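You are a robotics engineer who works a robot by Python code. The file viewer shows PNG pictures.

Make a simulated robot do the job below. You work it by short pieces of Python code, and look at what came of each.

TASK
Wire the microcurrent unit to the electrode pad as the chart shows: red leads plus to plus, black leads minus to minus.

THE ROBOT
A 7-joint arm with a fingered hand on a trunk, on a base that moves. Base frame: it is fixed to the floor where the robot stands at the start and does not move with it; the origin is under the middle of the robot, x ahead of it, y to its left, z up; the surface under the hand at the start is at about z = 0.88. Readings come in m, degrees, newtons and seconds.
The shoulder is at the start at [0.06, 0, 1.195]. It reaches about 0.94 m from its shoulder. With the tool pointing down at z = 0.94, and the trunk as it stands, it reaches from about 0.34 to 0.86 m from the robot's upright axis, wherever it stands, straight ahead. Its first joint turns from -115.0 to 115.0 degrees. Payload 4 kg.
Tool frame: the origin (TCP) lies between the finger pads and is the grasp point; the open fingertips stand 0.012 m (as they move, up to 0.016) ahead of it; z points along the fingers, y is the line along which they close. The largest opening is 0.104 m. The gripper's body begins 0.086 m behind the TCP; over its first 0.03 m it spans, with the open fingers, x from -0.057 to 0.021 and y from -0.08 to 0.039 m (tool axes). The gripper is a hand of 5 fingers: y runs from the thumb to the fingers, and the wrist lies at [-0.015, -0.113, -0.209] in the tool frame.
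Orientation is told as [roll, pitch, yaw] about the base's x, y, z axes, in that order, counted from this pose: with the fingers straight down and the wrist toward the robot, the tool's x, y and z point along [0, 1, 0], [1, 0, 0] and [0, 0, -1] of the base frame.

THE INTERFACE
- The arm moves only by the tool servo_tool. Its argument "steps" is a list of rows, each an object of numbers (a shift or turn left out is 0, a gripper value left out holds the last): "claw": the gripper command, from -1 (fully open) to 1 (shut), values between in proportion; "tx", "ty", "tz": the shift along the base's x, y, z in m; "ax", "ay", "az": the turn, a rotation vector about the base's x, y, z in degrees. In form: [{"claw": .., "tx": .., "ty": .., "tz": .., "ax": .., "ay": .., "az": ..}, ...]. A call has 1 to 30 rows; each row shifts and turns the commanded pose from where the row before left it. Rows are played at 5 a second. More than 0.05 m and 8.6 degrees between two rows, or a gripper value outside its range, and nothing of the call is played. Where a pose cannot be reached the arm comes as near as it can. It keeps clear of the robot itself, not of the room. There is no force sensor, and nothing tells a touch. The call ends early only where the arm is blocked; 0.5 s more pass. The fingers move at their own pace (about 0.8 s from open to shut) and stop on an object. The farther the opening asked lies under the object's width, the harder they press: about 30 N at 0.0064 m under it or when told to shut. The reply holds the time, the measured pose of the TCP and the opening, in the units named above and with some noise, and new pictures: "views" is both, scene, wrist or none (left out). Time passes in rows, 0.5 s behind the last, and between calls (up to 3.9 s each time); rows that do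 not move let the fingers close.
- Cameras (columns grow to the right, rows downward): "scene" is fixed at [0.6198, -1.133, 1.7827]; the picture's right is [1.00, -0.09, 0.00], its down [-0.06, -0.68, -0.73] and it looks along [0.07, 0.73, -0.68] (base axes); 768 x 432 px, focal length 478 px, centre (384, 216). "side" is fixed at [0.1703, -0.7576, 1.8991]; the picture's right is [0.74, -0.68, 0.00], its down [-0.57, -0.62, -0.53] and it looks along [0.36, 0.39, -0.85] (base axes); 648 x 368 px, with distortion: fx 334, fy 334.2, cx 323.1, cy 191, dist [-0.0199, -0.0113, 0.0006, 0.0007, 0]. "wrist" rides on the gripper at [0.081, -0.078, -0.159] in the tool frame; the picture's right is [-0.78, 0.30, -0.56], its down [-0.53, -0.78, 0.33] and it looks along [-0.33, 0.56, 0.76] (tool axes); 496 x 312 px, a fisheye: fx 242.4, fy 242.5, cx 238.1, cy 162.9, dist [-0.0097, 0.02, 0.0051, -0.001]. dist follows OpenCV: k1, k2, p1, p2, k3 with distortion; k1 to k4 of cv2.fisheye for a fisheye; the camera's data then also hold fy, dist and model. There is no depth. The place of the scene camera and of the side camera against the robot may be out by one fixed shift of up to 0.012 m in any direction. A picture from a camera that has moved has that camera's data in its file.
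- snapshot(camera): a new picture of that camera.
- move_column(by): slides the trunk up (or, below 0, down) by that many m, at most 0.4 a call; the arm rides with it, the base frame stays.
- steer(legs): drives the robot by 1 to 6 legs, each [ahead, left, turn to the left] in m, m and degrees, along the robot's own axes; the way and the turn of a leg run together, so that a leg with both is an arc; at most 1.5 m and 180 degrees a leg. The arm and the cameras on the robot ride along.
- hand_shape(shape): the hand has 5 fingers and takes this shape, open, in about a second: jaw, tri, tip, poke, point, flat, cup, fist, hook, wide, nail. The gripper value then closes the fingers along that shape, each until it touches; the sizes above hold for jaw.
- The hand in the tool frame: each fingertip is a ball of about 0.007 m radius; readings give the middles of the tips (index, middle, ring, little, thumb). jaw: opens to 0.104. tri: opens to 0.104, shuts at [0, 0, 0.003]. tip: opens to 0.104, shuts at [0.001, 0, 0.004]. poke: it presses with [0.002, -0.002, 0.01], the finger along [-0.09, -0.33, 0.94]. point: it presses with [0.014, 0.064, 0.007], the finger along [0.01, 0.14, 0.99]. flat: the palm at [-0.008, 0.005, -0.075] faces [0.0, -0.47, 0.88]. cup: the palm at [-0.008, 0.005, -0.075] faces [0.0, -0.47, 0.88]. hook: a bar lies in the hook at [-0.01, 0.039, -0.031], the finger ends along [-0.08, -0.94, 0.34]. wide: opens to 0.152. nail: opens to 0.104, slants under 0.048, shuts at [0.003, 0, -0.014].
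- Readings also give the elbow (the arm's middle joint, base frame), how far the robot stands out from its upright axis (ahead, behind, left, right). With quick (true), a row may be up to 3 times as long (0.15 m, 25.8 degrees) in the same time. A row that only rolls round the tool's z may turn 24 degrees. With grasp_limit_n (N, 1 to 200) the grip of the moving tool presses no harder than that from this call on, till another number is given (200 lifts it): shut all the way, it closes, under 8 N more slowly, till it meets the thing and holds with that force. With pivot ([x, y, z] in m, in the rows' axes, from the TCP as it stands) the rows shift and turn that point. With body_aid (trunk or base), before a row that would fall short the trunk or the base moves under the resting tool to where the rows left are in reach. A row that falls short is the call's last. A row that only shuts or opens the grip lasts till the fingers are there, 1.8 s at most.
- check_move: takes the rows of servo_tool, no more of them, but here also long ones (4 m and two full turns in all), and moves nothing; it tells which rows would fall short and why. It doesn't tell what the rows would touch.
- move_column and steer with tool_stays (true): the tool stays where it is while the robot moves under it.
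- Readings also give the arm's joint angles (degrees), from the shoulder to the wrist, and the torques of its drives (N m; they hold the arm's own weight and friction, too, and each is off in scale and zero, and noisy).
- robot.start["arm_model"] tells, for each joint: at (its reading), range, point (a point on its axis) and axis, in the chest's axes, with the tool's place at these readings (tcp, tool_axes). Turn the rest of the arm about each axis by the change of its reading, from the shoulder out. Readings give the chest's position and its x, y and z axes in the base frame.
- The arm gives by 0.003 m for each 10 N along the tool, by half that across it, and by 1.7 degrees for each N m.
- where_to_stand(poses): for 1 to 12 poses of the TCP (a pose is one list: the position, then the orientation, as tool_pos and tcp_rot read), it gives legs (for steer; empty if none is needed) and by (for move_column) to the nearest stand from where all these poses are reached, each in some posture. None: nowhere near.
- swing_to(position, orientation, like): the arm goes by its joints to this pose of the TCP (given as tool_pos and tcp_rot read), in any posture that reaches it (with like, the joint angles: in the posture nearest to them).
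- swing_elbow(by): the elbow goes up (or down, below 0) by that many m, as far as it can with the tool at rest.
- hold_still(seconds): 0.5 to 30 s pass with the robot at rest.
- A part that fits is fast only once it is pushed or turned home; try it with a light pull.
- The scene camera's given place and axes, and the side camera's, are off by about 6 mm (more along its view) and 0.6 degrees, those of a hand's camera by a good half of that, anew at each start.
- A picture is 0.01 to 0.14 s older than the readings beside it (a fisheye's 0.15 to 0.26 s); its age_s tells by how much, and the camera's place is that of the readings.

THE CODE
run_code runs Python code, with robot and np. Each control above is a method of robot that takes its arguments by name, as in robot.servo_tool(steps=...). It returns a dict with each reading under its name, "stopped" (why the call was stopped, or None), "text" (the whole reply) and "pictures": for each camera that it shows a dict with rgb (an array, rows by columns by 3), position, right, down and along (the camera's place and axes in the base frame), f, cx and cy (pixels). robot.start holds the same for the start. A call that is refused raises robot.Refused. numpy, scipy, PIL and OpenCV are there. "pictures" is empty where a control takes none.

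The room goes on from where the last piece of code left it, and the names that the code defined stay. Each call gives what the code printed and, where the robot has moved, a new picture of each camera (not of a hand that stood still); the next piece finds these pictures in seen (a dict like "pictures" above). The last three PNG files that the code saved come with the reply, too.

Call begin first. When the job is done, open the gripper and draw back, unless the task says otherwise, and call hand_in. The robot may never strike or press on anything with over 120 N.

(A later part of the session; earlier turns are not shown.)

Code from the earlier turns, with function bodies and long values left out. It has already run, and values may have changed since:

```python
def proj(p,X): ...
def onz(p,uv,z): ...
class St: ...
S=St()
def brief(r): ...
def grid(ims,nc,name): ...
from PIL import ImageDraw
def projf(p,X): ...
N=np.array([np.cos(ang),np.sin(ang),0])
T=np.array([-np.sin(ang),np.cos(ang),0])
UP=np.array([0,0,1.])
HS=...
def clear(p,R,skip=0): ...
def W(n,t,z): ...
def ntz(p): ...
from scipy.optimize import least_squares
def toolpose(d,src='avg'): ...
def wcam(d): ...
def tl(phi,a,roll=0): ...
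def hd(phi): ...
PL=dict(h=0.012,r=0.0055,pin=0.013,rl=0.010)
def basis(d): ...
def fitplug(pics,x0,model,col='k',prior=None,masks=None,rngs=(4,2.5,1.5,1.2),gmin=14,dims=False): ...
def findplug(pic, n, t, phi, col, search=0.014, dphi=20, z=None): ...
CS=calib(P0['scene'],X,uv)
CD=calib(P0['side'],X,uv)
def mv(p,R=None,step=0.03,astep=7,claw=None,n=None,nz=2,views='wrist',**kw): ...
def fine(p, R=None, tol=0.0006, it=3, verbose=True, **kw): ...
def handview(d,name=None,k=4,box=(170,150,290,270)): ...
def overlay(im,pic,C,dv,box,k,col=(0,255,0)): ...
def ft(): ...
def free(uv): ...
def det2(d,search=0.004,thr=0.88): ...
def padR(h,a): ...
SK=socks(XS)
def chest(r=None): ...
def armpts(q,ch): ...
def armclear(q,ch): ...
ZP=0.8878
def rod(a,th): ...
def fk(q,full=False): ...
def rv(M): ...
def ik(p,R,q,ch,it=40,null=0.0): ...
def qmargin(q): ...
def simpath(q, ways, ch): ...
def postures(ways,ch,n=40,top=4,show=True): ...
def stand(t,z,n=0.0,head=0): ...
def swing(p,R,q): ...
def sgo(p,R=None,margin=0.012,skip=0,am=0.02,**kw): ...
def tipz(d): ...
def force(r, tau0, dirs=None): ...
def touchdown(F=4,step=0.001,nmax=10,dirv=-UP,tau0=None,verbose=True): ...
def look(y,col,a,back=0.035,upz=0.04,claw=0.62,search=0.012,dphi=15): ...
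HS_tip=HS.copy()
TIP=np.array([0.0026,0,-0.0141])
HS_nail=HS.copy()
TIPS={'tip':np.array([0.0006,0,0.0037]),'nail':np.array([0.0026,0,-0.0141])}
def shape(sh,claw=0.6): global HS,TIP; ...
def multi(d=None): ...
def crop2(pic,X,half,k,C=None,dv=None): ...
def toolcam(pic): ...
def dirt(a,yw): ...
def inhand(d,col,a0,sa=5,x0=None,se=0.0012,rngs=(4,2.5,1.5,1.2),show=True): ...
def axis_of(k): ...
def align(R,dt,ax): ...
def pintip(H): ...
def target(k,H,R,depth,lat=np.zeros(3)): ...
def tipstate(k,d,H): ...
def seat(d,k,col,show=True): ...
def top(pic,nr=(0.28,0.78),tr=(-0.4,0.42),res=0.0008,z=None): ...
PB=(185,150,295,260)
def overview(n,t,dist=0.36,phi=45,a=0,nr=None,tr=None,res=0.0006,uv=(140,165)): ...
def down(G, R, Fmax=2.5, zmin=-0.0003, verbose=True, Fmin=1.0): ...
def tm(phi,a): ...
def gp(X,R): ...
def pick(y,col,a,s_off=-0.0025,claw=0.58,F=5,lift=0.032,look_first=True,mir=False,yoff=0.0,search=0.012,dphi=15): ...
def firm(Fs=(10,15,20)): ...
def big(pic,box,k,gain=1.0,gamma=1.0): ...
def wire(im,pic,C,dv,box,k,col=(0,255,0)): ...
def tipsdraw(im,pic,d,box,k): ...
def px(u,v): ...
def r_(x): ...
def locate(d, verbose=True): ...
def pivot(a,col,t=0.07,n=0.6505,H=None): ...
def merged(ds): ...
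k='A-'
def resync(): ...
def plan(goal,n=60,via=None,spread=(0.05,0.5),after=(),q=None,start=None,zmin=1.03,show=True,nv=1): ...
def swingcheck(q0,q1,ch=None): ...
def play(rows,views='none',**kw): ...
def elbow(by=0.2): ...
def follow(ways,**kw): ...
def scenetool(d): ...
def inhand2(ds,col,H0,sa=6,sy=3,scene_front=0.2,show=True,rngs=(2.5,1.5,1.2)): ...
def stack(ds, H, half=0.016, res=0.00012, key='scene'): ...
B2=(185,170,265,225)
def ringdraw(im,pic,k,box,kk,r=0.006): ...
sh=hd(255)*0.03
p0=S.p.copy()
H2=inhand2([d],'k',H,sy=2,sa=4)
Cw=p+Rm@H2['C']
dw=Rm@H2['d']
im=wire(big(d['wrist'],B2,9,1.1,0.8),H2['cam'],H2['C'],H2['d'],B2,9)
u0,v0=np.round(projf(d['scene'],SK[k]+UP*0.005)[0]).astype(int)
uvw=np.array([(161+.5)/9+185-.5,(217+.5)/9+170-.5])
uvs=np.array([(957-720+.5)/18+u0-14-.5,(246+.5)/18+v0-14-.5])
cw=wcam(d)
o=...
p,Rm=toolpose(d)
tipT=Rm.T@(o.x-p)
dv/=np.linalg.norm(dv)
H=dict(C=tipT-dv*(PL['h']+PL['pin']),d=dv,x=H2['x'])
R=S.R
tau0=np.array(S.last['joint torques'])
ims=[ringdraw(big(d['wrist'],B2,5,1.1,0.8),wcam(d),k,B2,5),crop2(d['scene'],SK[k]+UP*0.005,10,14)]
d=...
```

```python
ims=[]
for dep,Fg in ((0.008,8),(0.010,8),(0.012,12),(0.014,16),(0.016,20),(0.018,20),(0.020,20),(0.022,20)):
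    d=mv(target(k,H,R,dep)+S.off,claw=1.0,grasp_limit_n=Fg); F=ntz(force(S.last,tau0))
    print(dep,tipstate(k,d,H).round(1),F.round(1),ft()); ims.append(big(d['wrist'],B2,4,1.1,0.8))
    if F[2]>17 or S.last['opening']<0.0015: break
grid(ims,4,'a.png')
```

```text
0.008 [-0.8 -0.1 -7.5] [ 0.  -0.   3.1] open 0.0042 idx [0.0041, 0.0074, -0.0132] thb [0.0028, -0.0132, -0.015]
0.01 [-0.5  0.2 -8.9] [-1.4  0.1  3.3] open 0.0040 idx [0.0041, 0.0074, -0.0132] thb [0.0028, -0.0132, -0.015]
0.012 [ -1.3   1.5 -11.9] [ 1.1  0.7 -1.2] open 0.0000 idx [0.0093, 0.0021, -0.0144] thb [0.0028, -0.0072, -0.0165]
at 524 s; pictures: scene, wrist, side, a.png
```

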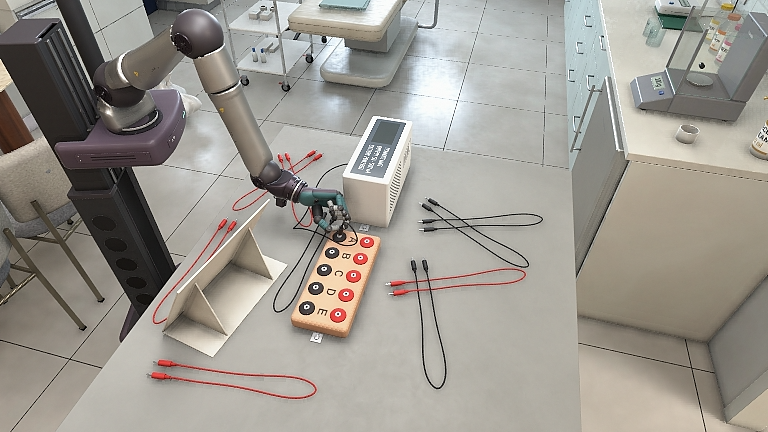

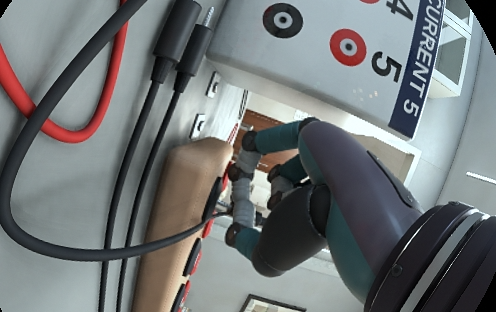

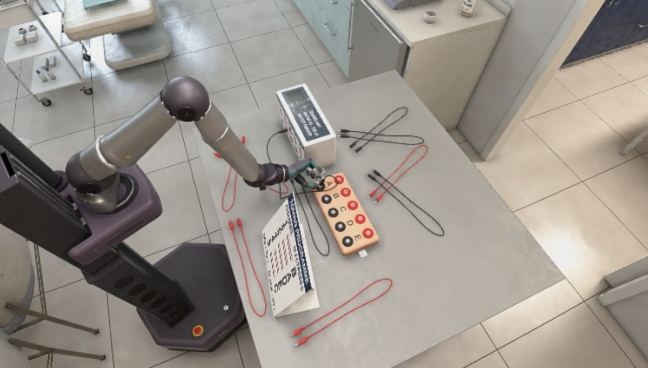

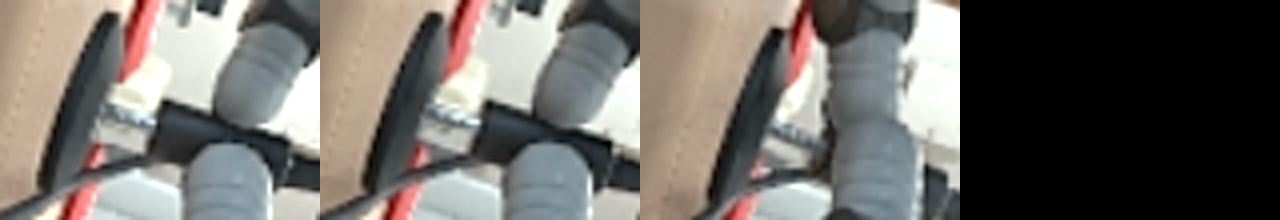

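```python
d=multi(S.d); i0=crop2(d['scene'],SK[k]+UP*0.01,22,9); i1=crop2(d['side'],SK[k]+UP*0.01,22,9)
mv(S.p-hd(-45)*0.025+UP*0.004,step=0.006,views='none'); play([dict(claw=0.6)],grasp_limit_n=200)
sgo(S.p-hd(-45)*0.03+UP*0.05,margin=0.0); d=multi(mv(S.p))
grid([i0,i1,crop2(d['scene'],SK[k]+UP*0.01,22,9),crop2(wcam(d),SK[k]+UP*0.01,50,4)],4,'a.png')
```

```text
Traceback (most recent call last):
  File "code72", line 4, in <module>
    sgo(S.p-hd(-45)*0.03+UP*0.05,margin=0.0); d=multi(mv(S.p))
    ~~~^^^^^^^^^^^^^^^^^^^^^^^^^^^^^^^^^^^^^
  File "code28", line 9, in sgo
    if min(c.values())<margin: raise RuntimeError('too near %s'%c)
                               ^^^^^^^^^^^^^^^^^^^^^^^^^^^^^^^^^^^
RuntimeError: too near {'table': 0.033, 'unit': -0.005, 'pad': 0.017, 'chart': 0.102, 'chartback': 0.133}
at 527 s; pictures: scene, wrist, side
```

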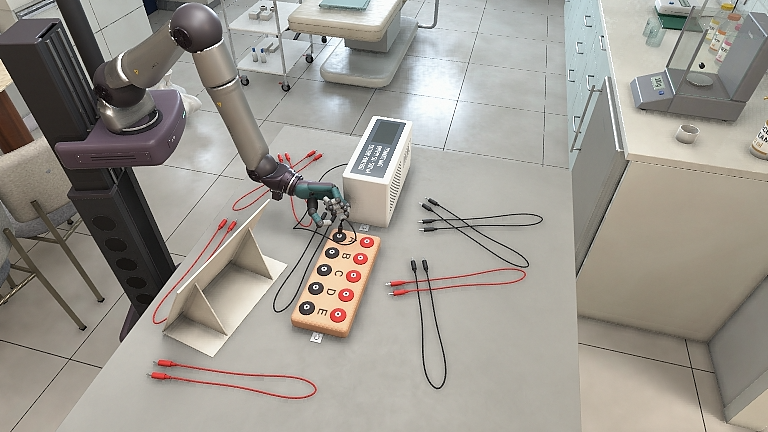

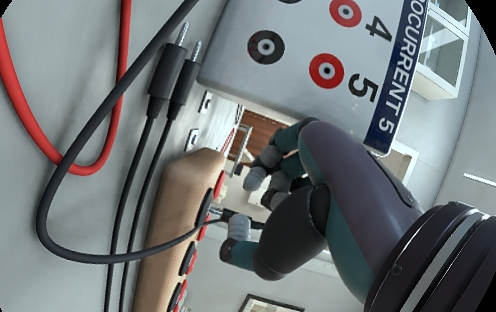

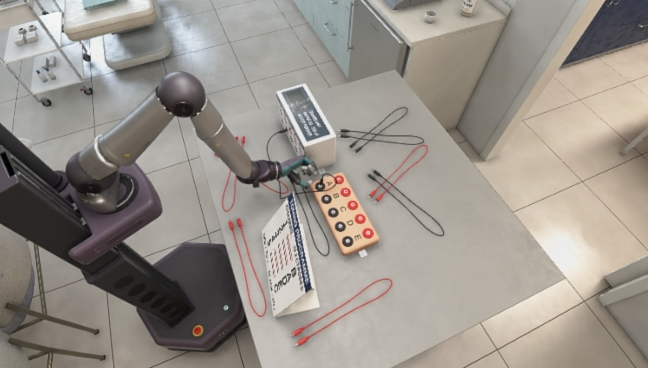

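```python
print(ntz(force(S.last,tau0)))
d1=multi(mv(S.p-N*0.03+UP*0.005,step=0.008))
sgo(S.p+UP*0.04-N*0.01,margin=0.005); d2=multi(mv(S.p))
def standfit(ds,k,col,x0=(0.004,0,0),cams=('wrist',)):
    ax=axis_of(k); u,v=(N,T) if k[0].isalpha() else (T,UP)
    def m(x):
        dv=ax-u*x[1]-v*x[2]; dv/=np.linalg.norm(dv); return SK[k]+dv*(x[0]-PL['pin']-PL['h'])+u*x[3]+v*x[4],dv
    pics=[wcam(d) if c=='wrist' else d[c] for d in ds for c in cams]; masks=[free if c=='wrist' else None for d in ds for c in cams]
    x,n,e,_=fitplug(pics,list(x0)+[0,0],m,col,prior=lambda x:np.array([(x[0]-x0[0])/0.005,x[1]/0.2,x[2]/0.2,x[3]/0.0006,x[4]/0.0006]),masks=masks,rngs=(3,2,1.5,1.2),gmin=9)
    print('depth %.1f lean %.1f %.1f deg'%(x[0]*1e3,np.degrees(x[1]),np.degrees(x[2])),(x[3:]*1e3).round(1),n,round(e,2)); return m(x)
Cw,dw=standfit([d1,d2],k,'k',cams=('wrist','scene'))
grid([crop2(wcam(d1),Cw,30,7,Cw,dw),crop2(wcam(d2),Cw,30,7,Cw,dw),crop2(d2['scene'],Cw,21,10,Cw,dw)],3,'a.png')
```

```text
[ 2.1893 -0.462  -1.4381]
depth 2.4 lean 10.3 -3.5 deg [-0.6  0.9] 114 0.42
at 530 s; pictures: scene, wrist, side, a.png
```

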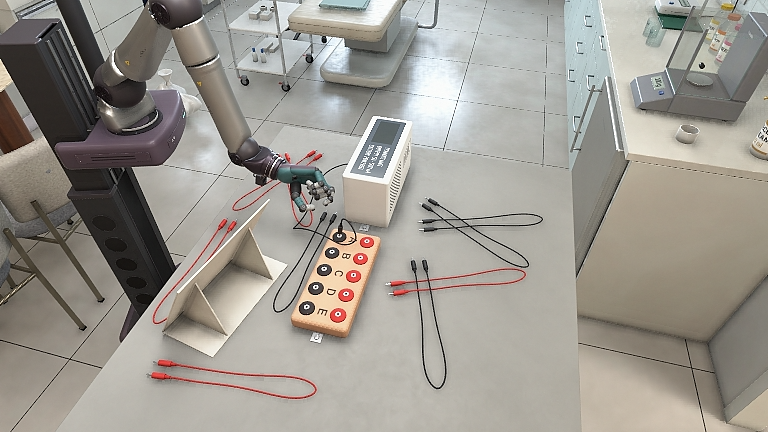

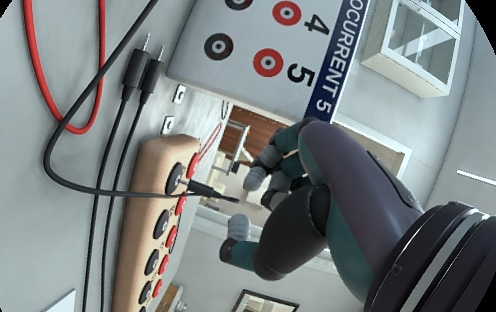

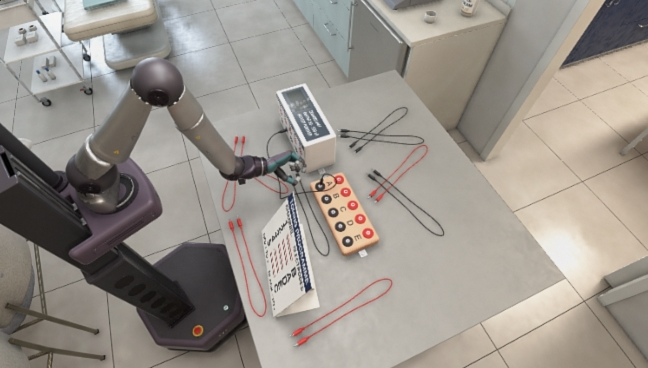

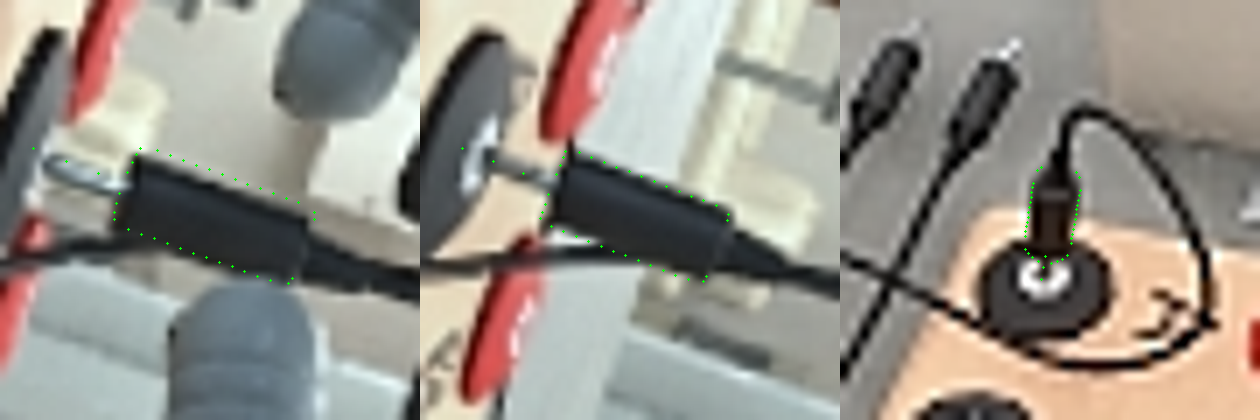

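```python
TIPS['tri']=np.array([-0.0005,0.0012,0.0036])
HS_tri=np.r_[HS_tip,[[-0.009,.018,.004,.008],[-0.009,.032,-.015,.009]]]
def shape(sh,claw=0.6):
    global HS,TIP
    S.last=robot.hand_shape(shape=sh); S.claw=-1; S.shape=sh; TIP=TIPS[sh]; HS={'tip':HS_tip,'nail':HS_nail,'tri':HS_tri}[sh]
    play([dict(claw=claw)],grasp_limit_n=200)
sgo(S.p+UP*0.12-N*0.02,margin=0.005); shape('tri',0.5); print(S.last['fingertips'])
R=align(tl(-10,0),np.array([0,0,1.]),dw); G=Cw-dw*0.002
goal=gp(G-dw*0.07,R); print(clear(*gp(G,R)),clear(*gp(SK[k]+UP*0.012,tl(-10,0)),skip=2))
ways=plan(goal,n=50,via=[gp(W(0.58,-0.04,1.12),tl(90,-15))],after=[gp(G,R)],spread=(0.02,0.3),zmin=1.08)
follow(ways); d=mv(S.p)
d=fine(*gp(G-dw*0.035,R),it=2); d=multi(d)
grid([crop2(wcam(d),Cw,40,6,Cw,dw),crop2(d['scene'],Cw,24,10,Cw,dw)],2,'a.png')
```

```text
[[0.008, 0.0155, 0.0028], [-0.0092, 0.0159, 0.0034], [-0.0251, -0.0077, -0.057], [-0.0366, -0.0069, -0.0631], [0.0006, -0.0139, 0.0012]]
{'table': 0.058, 'unit': 0.036, 'pad': 0.017, 'chart': 0.113, 'chartback': 0.132} {'table': 0.044, 'unit': 0.021, 'pad': 0.004, 'chart': 0.109, 'chartback': 0.127}
  34 [ 10.  72. -27.  46.  -8.  79.  96.] margin 27 clear 0.075 err 0.0001 elbow 0.11 L 4.0
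  32 [  4.  76. -44.  46.   8.  79.  90.] margin 27 clear 0.075 err 0.0001 elbow 0.09 L 4.2
  30 [  1.  80. -58.  46.  23.  80.  84.] margin 27 clear 0.075 err 0.0001 elbow 0.06 L 4.3
t 541.1 pos [ 0.6054 -0.3088  1.0211] rot [-10.6, 1.7, -119.4] open 0.0253 q [9.8, 69.3, -31.9, 40.1, -4.9, 86.5, 91.0] stop None
  err [-0.2  0.4 -0.9] [-0.   0.  -0.1]
  err [-0.3 -0.6 -0.1] [ 0.1  0.1 -0. ]
at 544 s; pictures: scene, wrist, side, a.png
```

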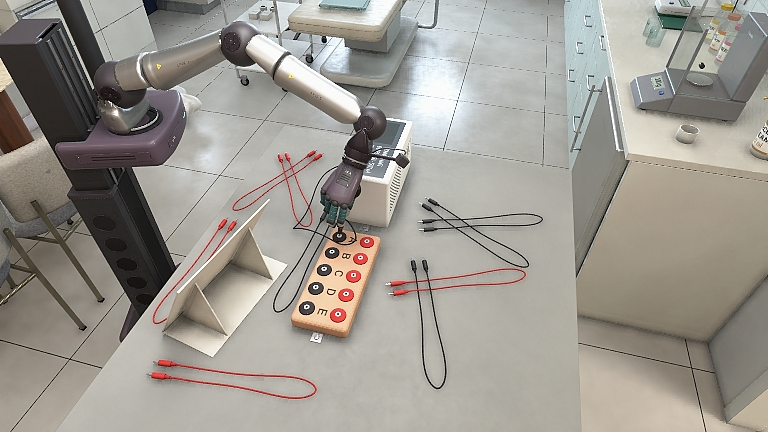

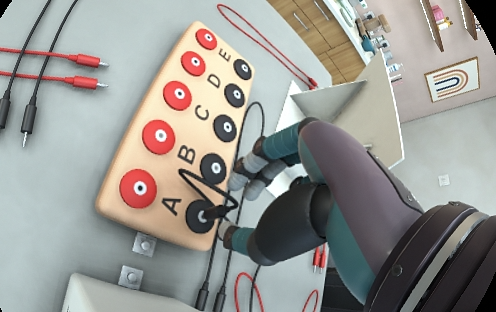

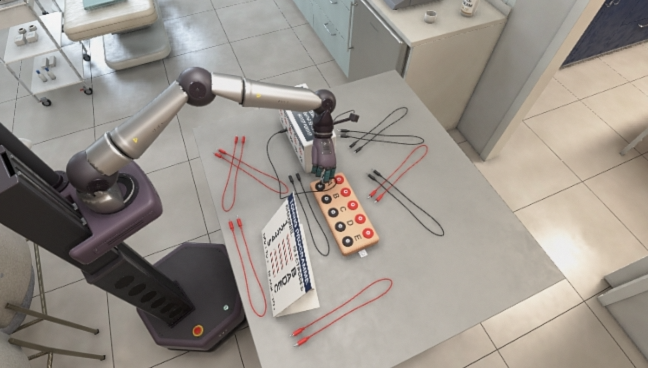

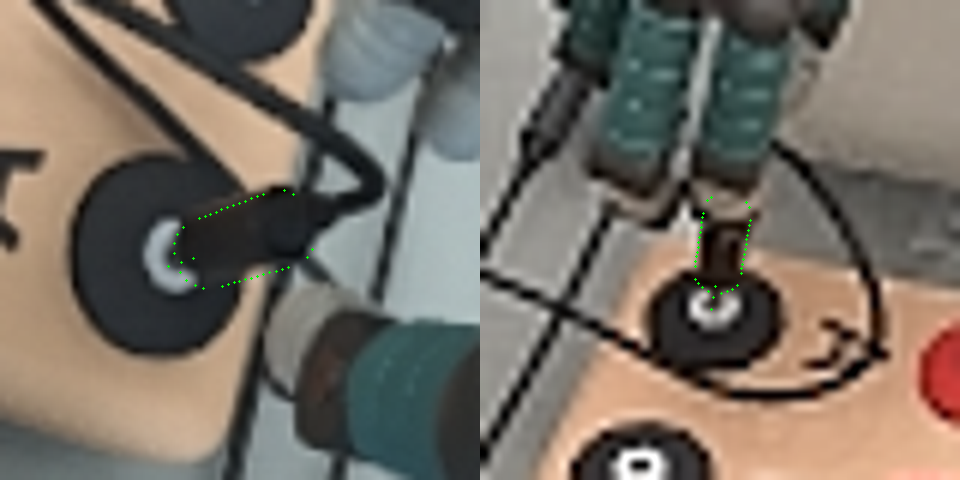

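```python
d=fine(*gp(G,R),step=0.007,it=2); ims=[big(d['wrist'],(195,170,275,240),4,1.1,0.8)]
play([dict(claw=1.0)],grasp_limit_n=5); d=mv(S.p); print(ft(),S.last['fingertips'][1]); ims.append(big(d['wrist'],(195,170,275,240),4,1.1,0.8))
H=dict(C=TIP+np.array([0,0,0.002]),d=np.array([0,0,1.]))
R=tl(-10,0); d=fine(target(k,H,R,0.003),R,astep=3,it=2); tau0=np.array(S.last['joint torques']); print(ft(),S.last['fingertips'][1]); ims.append(big(d['wrist'],(195,170,275,240),4,1.1,0.8))
for dep,Fg in ((0.005,10),(0.007,15),(0.009,15),(0.011,15),(0.013,15)):
    d=mv(target(k,H,R,dep)+S.off,claw=1.0,grasp_limit_n=Fg); F=ntz(force(S.last,tau0))
    print(dep,tipstate(k,d,H).round(1),F.round(1),ft(),S.last['fingertips'][1]); ims.append(big(d['wrist'],(195,170,275,240),4,1.1,0.8))
    if F[2]>17: break
grid(ims,4,'a.png')
```

```text
err [ 0.2 -1.4 -0.9] [ 0.   0.1 -0.1]
  err [-1.1 -0.   0.2] [ 0.   0.1 -0. ]
open 0.0020 idx [0.0092, 0.0071, 0.0037] thb [-0.0001, -0.0105, 0.0026] [-0.009, 0.0083, 0.0039]
  err [0.2 0.7 0.2] [-0.2  0.  -0.1]
  err [0.5 0.9 0. ] [-0.2 -0.  -0. ]
open 0.0022 idx [0.0092, 0.0071, 0.0037] thb [-0.0001, -0.0105, 0.0026] [-0.009, 0.0083, 0.0039]
0.005 [-0.1  0.8 -3.9] [-0.2 -0.6  1. ] open 0.0009 idx [0.0092, 0.0071, 0.0037] thb [0.0002, -0.01, 0.003] [-0.009, 0.0083, 0.0039]
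0.007 [-0.2 -0.  -5.3] [-2.  -1.3  2.6] open 0.0015 idx [0.0092, 0.0071, 0.0037] thb [-0.0001, -0.0088, 0.0027] [-0.0077, 0.008, 0.0043]
0.009 [-0.6  0.8 -7.7] [-2.2 -0.9  2.6] open 0.0016 idx [0.0091, 0.0089, 0.0045] thb [-0.0001, -0.0088, 0.0027] [-0.0077, 0.008, 0.0043]
0.011 [-0.4  0.2 -8.9] [-2.2 -1.9  3.8] open 0.0019 idx [0.0085, 0.0069, 0.0051] thb [-0.0001, -0.0088, 0.0027] [-0.0077, 0.008, 0.0043]
0.013 [ -0.7   0.5 -10.2] [-2.4 -2.   5.7] open 0.0020 idx [0.0084, 0.0072, 0.0046] thb [-0.0001, -0.0088, 0.0027] [-0.0077, 0.008, 0.0043]
at 556 s; pictures: scene, wrist, side, a.png
```

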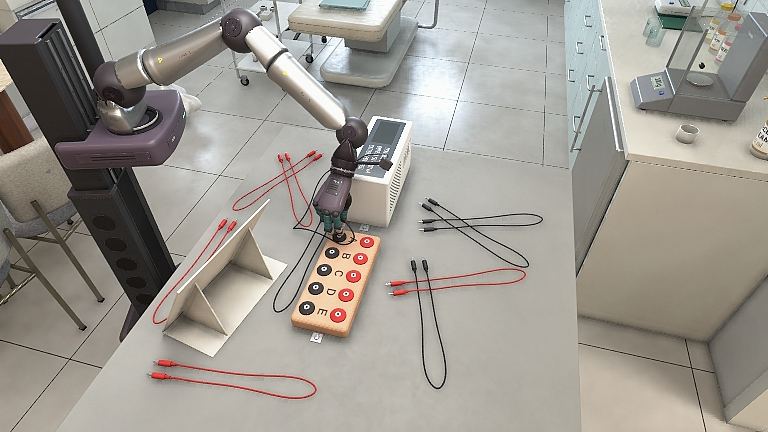

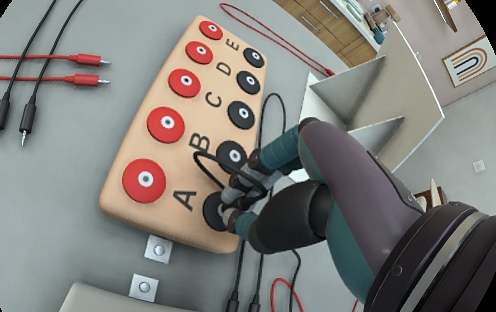

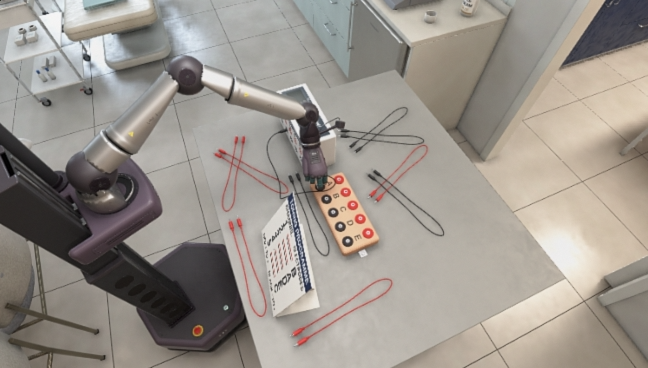

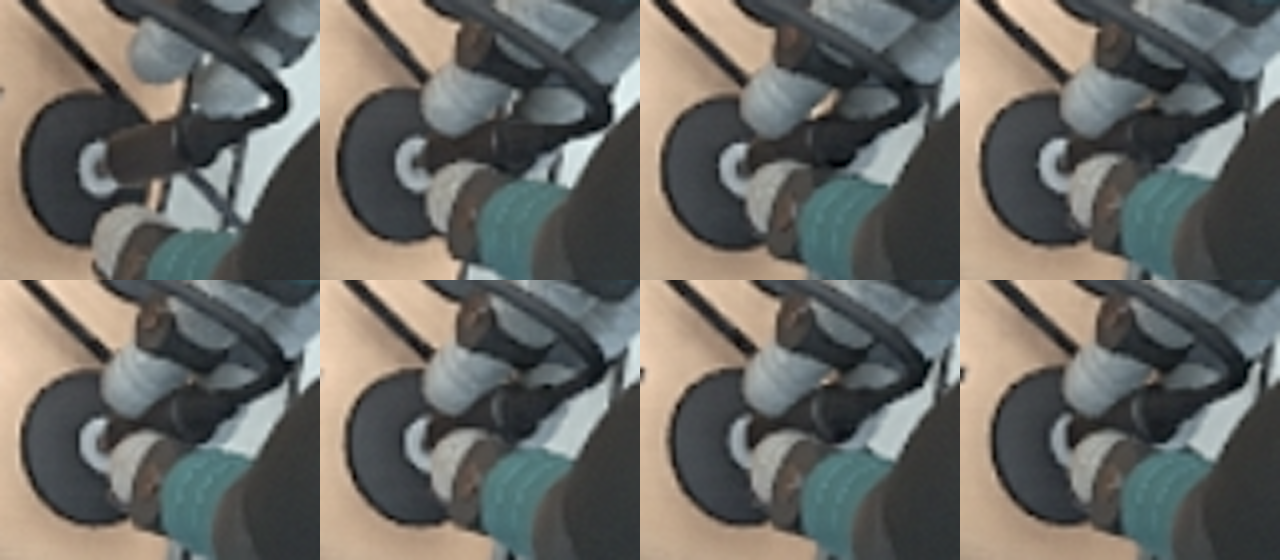

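```python
ims=[]; TB=(195,170,275,240)
for dep in (0.015,0.017,0.0185,0.020,0.0215,0.023,0.0245,0.026):
    d=mv(target(k,H,R,dep)+S.off,claw=1.0,grasp_limit_n=20); F=ntz(force(S.last,tau0)); ts=tipstate(k,d,H)
    print(dep,ts.round(1),F.round(1),ft()); ims.append(big(d['wrist'],TB,4,1.1,0.8))
    if F[2]>20 or ts[2]<-18.5: break
grid(ims,4,'a.png')
```

```text
0.015 [  1.6   6.6 -15.5] [-0.6  6.6  4.3] open 0.0003 idx [0.0082, 0.0015, 0.0033] thb [-0.0015, -0.0023, -0.0002]
0.017 [  1.    6.  -15.3] [1.  7.6 5.4] open 0.0002 idx [0.0077, -0.0007, 0.0018] thb [-0.0017, -0.0029, 0.0013]
0.0185 [  0.7   6.2 -15.3] [1.4 7.  5.5] open 0.0002 idx [0.0077, -0.0007, 0.0018] thb [-0.0022, -0.0024, 0.001]
0.02 [  1.6   6.5 -15.9] [0.8 7.1 6.7] open 0.0002 idx [0.0077, -0.0007, 0.0018] thb [-0.0022, -0.0024, 0.001]
0.0215 [  1.5   6.7 -17.3] [0.4 8.4 8. ] open 0.0002 idx [0.0079, -0.0022, 0.0019] thb [-0.0022, -0.0024, 0.001]
0.023 [  1.5   7.2 -18.4] [1.2 9.1 8.6] open 0.0002 idx [0.0079, -0.0022, 0.0019] thb [-0.0022, -0.0024, 0.001]
0.0245 [  2.2   6.5 -20.2] [1.4 9.4 8.9] open 0.0002 idx [0.0079, -0.0022, 0.0019] thb [-0.0022, -0.0024, 0.001]
at 562 s; pictures: scene, wrist, side, a.png
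```

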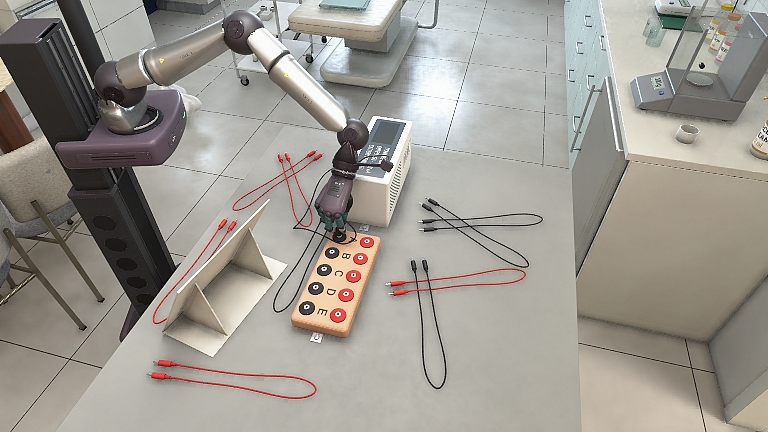

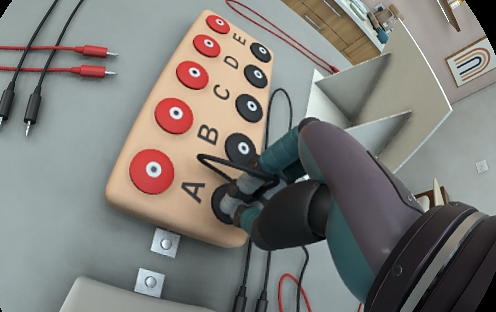

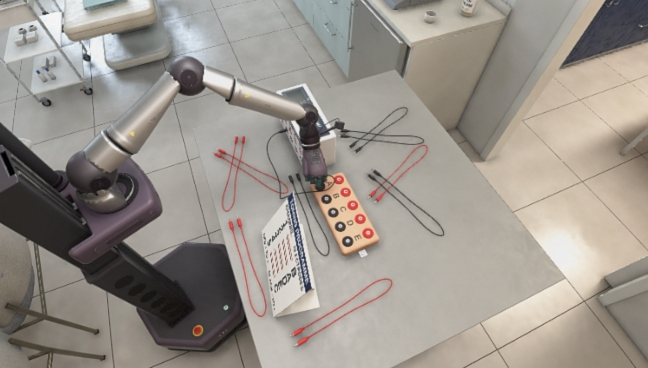

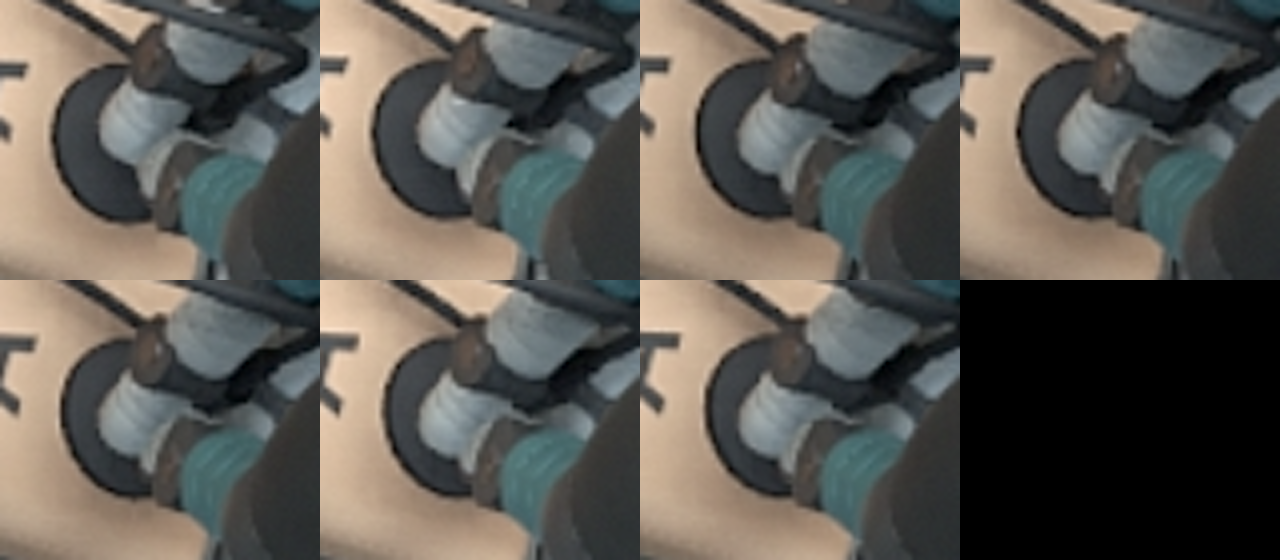

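```python
mv(S.p+UP*0.003,views='none',nz=0)
play([dict(claw=0.75),dict(claw=0.62),dict(claw=0.5)],grasp_limit_n=200); d=mv(S.p); print(ft(),ntz(force(S.last,tau0)).round(1)); i0=big(d['wrist'],TB,5,1.1,0.8)
d1=multi(mv(S.p+UP*0.035,step=0.008)); d2=multi(mv(S.p+UP*0.02-N*0.03+T*0.01))
Cw,dw=standfit([d1,d2],k,'k',x0=(0.012,0,0),cams=('wrist',))
grid([i0,crop2(wcam(d1),Cw,25,8,Cw,dw),crop2(wcam(d2),Cw,25,8,Cw,dw)],3,'a.png')
```

```text
open 0.0241 idx [0.0088, 0.0199, 0.005] thb [-0.0013, -0.0209, 0.0024] [ 0.6  0.4 -0.3]
depth 21.9 lean -6.6 -6.4 deg [-6.  -3.5] 28 0.41
at 567 s; pictures: scene, wrist, side, a.png
```

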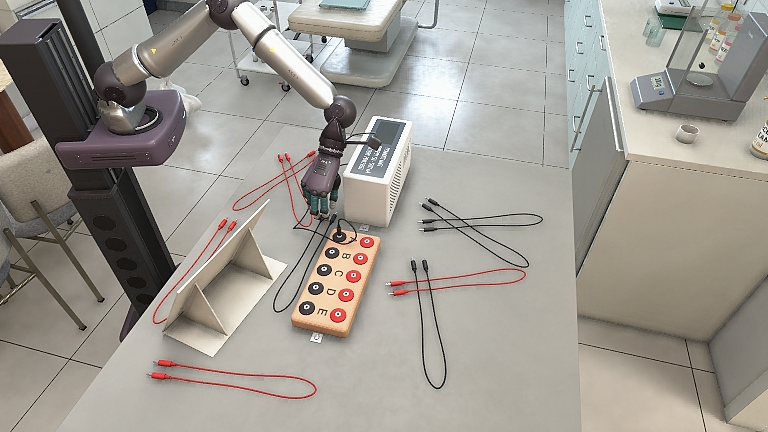

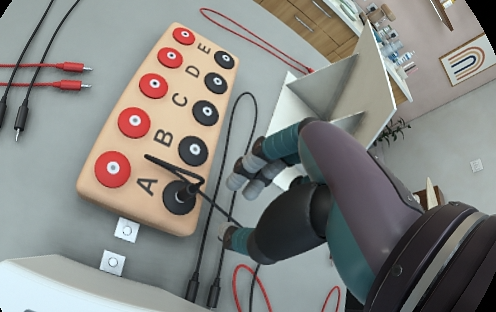

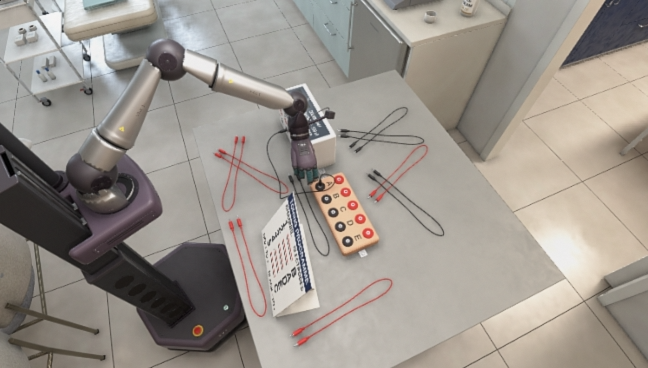

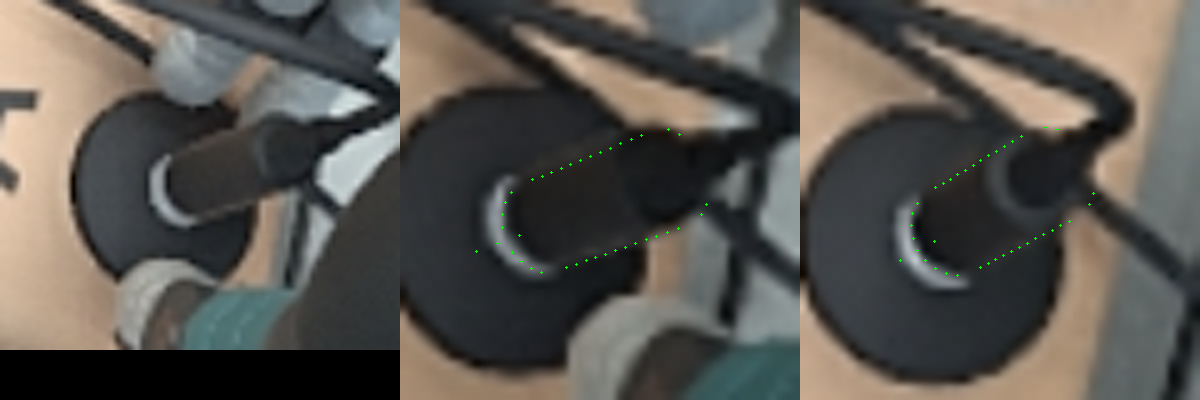

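```python
sgo(S.p+UP*0.05,margin=0.005); shape('nail',0.62)
def pushhome(k,R,proud=0.004,Fg=8,Fmax=24):
    ax=axis_of(k); H=dict(C=TIP+[0,-0.0015,0],d=R.T@ax)
    def tg(hh): return SK[k]-ax*hh-R@H['C']     # hh: height of the tips' centres over the ring
    h0=proud+0.0252+0.0085
    sgo(tg(h0+0.035),R,margin=0.003); d=fine(tg(h0),R,step=0.008,it=2,verbose=False)
    play([dict(claw=1.0)],grasp_limit_n=Fg); d=mv(S.p+ax*0.0005); tau0=np.array(S.last['joint torques']); ims=[big(d['wrist'],TB,4,1.1,0.8)]; print(ft())
    for i in range(12):
        d=mv(S.p+ax*0.002,nz=1); F=force(S.last,tau0); p,Rm=toolpose(d); e=p+Rm@H['C']-SK[k]; f=-F@ax
        print('h %.1f'%(-e@ax*1e3),'lat',(ntz(e-ax*(e@ax))*1e3).round(1),'F',ntz(F).round(1),ft())
        if i%2: ims.append(big(d['wrist'],TB,4,1.1,0.8))
        if f>Fmax or -e@ax<0.022 or np.linalg.norm(F+ax*f)>8: break
    ims.append(big(d['wrist'],TB,4,1.1,0.8))
    mv(S.p-ax*0.006,nz=0,views='none'); play([dict(claw=0.6)],grasp_limit_n=200); d=mv(S.p-ax*0.03,step=0.008); ims.append(crop2(wcam(d),SK[k]-ax*0.012,20,7,SK[k]-ax*PL['h'],ax)); grid(ims,4,'a.png'); return d
d=pushhome(k,tl(-10,0))
```

```text
open 0.0029 idx [0.0044, 0.0066, -0.0145] thb [0.0025, -0.0125, -0.0165]
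h 37.6 lat [ 0.7 -0.7  0. ] F [-0.6  0.2  3.2] open 0.0034 idx [0.0044, 0.0066, -0.0145] thb [0.0025, -0.0125, -0.0165]
h 36.0 lat [-0.  -0.7  0. ] F [-0.3 -0.   5.1] open 0.0033 idx [0.0044, 0.0066, -0.0145] thb [0.0025, -0.0125, -0.0165]
h 34.4 lat [ 0.3 -1.4  0. ] F [-0.8  0.3  5.6] open 0.0033 idx [0.0044, 0.0066, -0.0145] thb [0.0025, -0.0125, -0.0165]
h 33.4 lat [ 1.5 -1.4  0. ] F [-0.6  0.5  5.7] open 0.0033 idx [0.0044, 0.0066, -0.0145] thb [0.0025, -0.0125, -0.0165]
h 31.6 lat [ 0.6 -1.6  0. ] F [-1.7  1.4  9.2] open 0.0037 idx [0.0044, 0.0066, -0.0145] thb [0.0025, -0.0125, -0.0165]
h 31.5 lat [ 0.7 -1.2  0. ] F [-0.9 -0.3  9.1] open 0.0041 idx [0.0037, 0.0065, -0.0135] thb [0.0025, -0.0125, -0.0165]
h 31.3 lat [ 0.9 -0.6  0. ] F [-2.8  1.2 14.4] open 0.0048 idx [0.0041, 0.007, -0.0143] thb [0.0025, -0.0125, -0.0165]
h 30.7 lat [ 0.6 -0.8  0. ] F [-1.9  1.9 18.7] open 0.0059 idx [0.0041, 0.007, -0.0143] thb [0.0027, -0.0122, -0.0178]
h 30.4 lat [ 0.7 -1.1  0. ] F [-3.3  2.1 20.9] open 0.0064 idx [0.0041, 0.007, -0.0143] thb [0.0027, -0.0122, -0.0178]
h 30.5 lat [ 1.2 -0.6  0. ] F [-3.   3.7 24.5] open 0.0071 idx [0.0041, 0.007, -0.0143] thb [0.0027, -0.0122, -0.0178]
at 586 s; pictures: scene, wrist, side, a.png
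```

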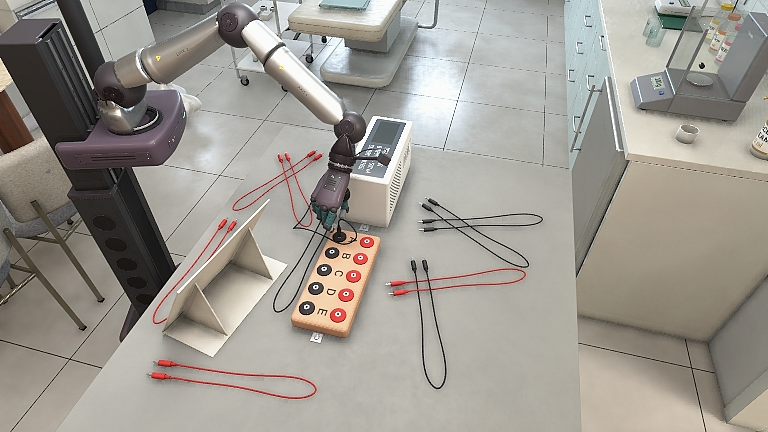

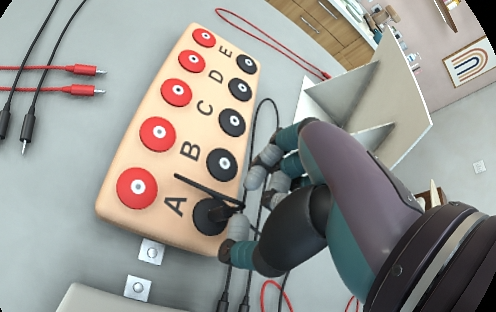

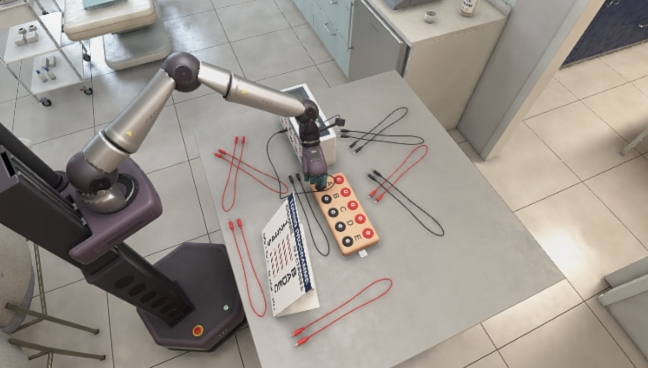

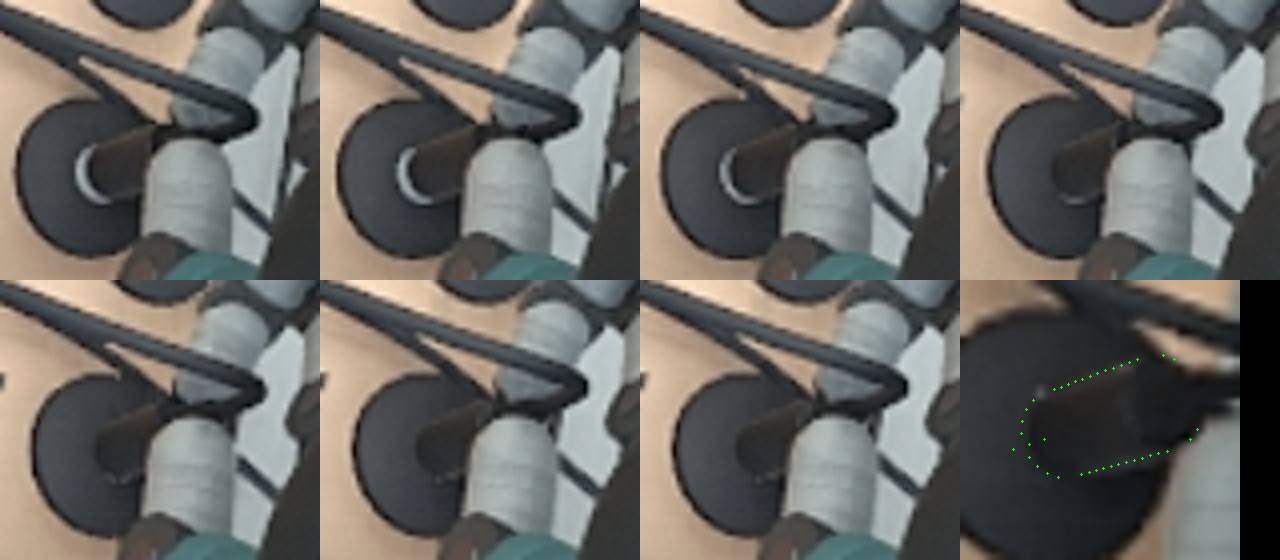

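```python
DONE={'2-','A-'}
for nme,uv in [('chair base',(370,88)),('chair base2',(320,76)),('trolley',(287,92)),('trolley2',(245,85)),('door',(572,225)),('door2',(578,300)),('cab',(566,160)),('bag',(180,115))]:
    print(nme,ntz(onz(CS,uv,0.0)[0]))
for nme,uv in [('door foot',(352,78)),('door foot2',(398,72)),('cab foot',(343,70))]: print(nme,ntz(onz(CD,uv,0.0)[0]))
sgo(S.p+UP*0.06,margin=0.005)
overview(0.52,0.02,0.38,phi=40,res=0.0007,nr=(0.3,0.76),tr=(-0.25,0.33)).save('a.png'); brief(S.last)
```

```text
chair base [0.0631 2.2671 0.    ]
chair base2 [-0.3619  2.3412  0.    ]
trolley [-0.5109  2.0417  0.    ]
trolley2 [-0.8549  2.0528  0.    ]
door [1.5023 1.1446 0.    ]
door2 [ 1.5167  0.6401 -0.    ]
cab [1.4806 1.7342 0.    ]
bag [-1.0928  1.5493  0.    ]
door foot [1.5604 1.3645 0.    ]
door foot2 [1.9633 1.2808 0.    ]
cab foot [ 1.534   1.4896 -0.    ]
t 590.2 pos [ 0.4009 -0.1131  1.0784] rot [0.0, -0.1, -69.3] open 0.0251 q [-42.9, 10.9, -48.5, 129.0, -45.8, 36.1, 101.2] stop None
at 590 s; pictures: scene, wrist, side, a.png
```

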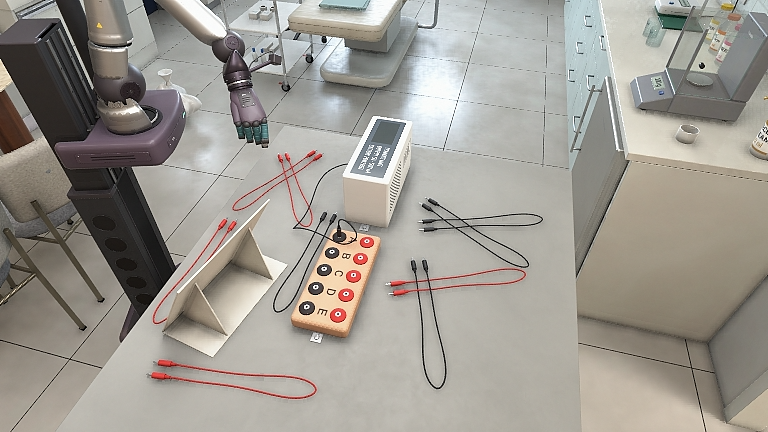

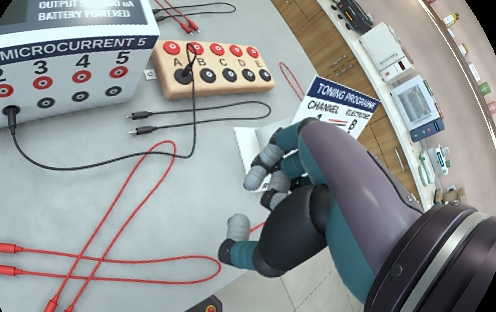

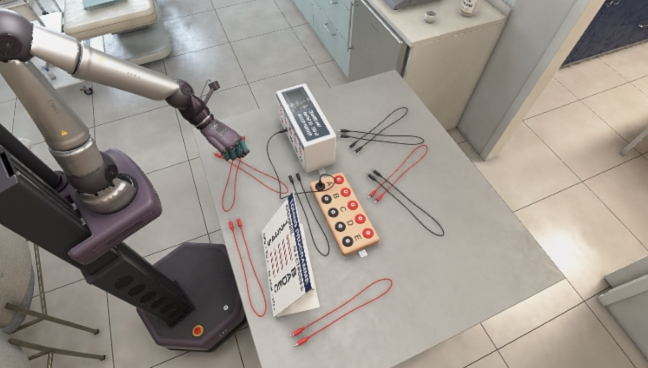

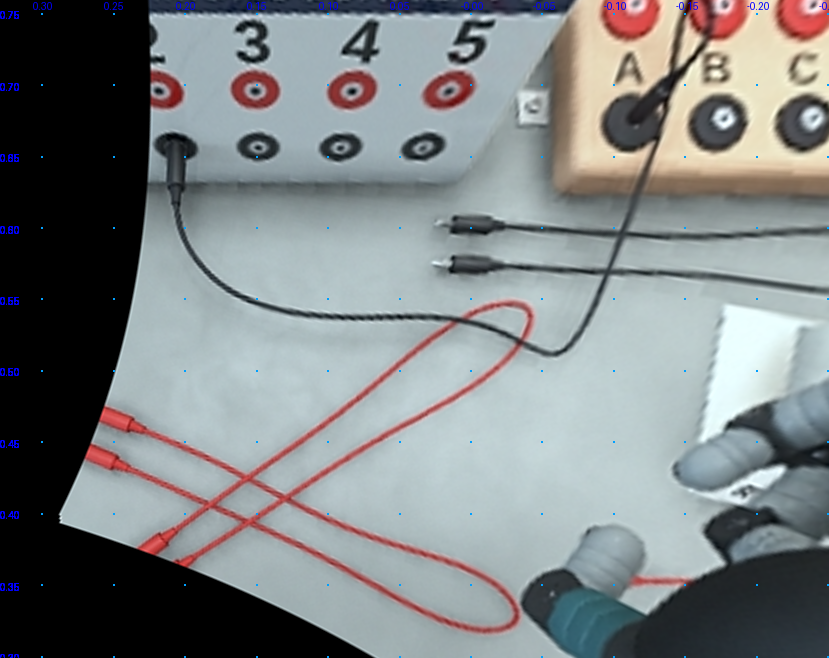

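```python
def tipgrab(y,col,a=15,side=0.0,look_first=True,mk=None,search=0.010):
    mk=mk or (lambda ph: tl(ph,a))
    if look_first:
        R=mk(y[2]); sgo(W(y[0],y[1],ZP)-hd(y[2])*0.03+UP*0.045-R@TIP,R,claw=0.64,margin=0.003,grasp_limit_n=200); d=mv(S.p)
        y,sc,nn,e=findplug(wcam(d),*y,col,search=search,dphi=10); print('plug',y.round(4),sc,nn,e)
        if sc<0.6: raise RuntimeError('plug unsure')
    R=mk(y[2]); G=W(y[0],y[1],ZP)-R@TIP+R[:,1]*side
    c=clear(G,R,skip=2); c.pop('table')
    if min(c.values())<0.003: raise RuntimeError('pick too near %s'%c)
    d=fine(G+UP*0.018,R,it=1,verbose=False); d=mv(G+S.off+UP*0.007,step=0.004); e=G+UP*0.007-toolpose(d)[0]; S.off=S.off+e*0.8
    d=mv(G+S.off+UP*0.0045)
    for i in range(4):
        if tipz(d)<0.0036: break
        d=mv(S.p-UP*min(0.0015,max(0.0007,tipz(d)-0.003)),nz=1)
    print('tipz %.1f'%(1e3*tipz(d))); i0=handview(d,box=PB,k=3)
    play([dict(claw=1)],grasp_limit_n=4); d=mv(S.p,nz=0); print(ft()); S.ims=[i0,handview(d,box=PB,k=3)]; S.y=y; return d
shape('tip',0.64)
sgo(W(0.54,-0.02,1.0),tl(75,15))
d=tipgrab([0.575,0.002,88],'k',15,side=-0.0015)
d=mv(S.p+T*0.03+UP*0.002,step=0.01); print(ft()); S.ims.append(handview(d,box=PB,k=3)); grid(S.ims,3,'a.png')
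```

```text
plug [ 0.5741  0.0016 88.0206] 0.89 36 0.31
tipz 2.4
open 0.0085 idx [0.0014, 0.0109, 0.0037] thb [-0.0004, -0.0115, 0.0023]
open 0.0084 idx [0.0014, 0.0109, 0.0037] thb [-0.0004, -0.0115, 0.0023]
at 605 s; pictures: scene, wrist, side, a.png
```

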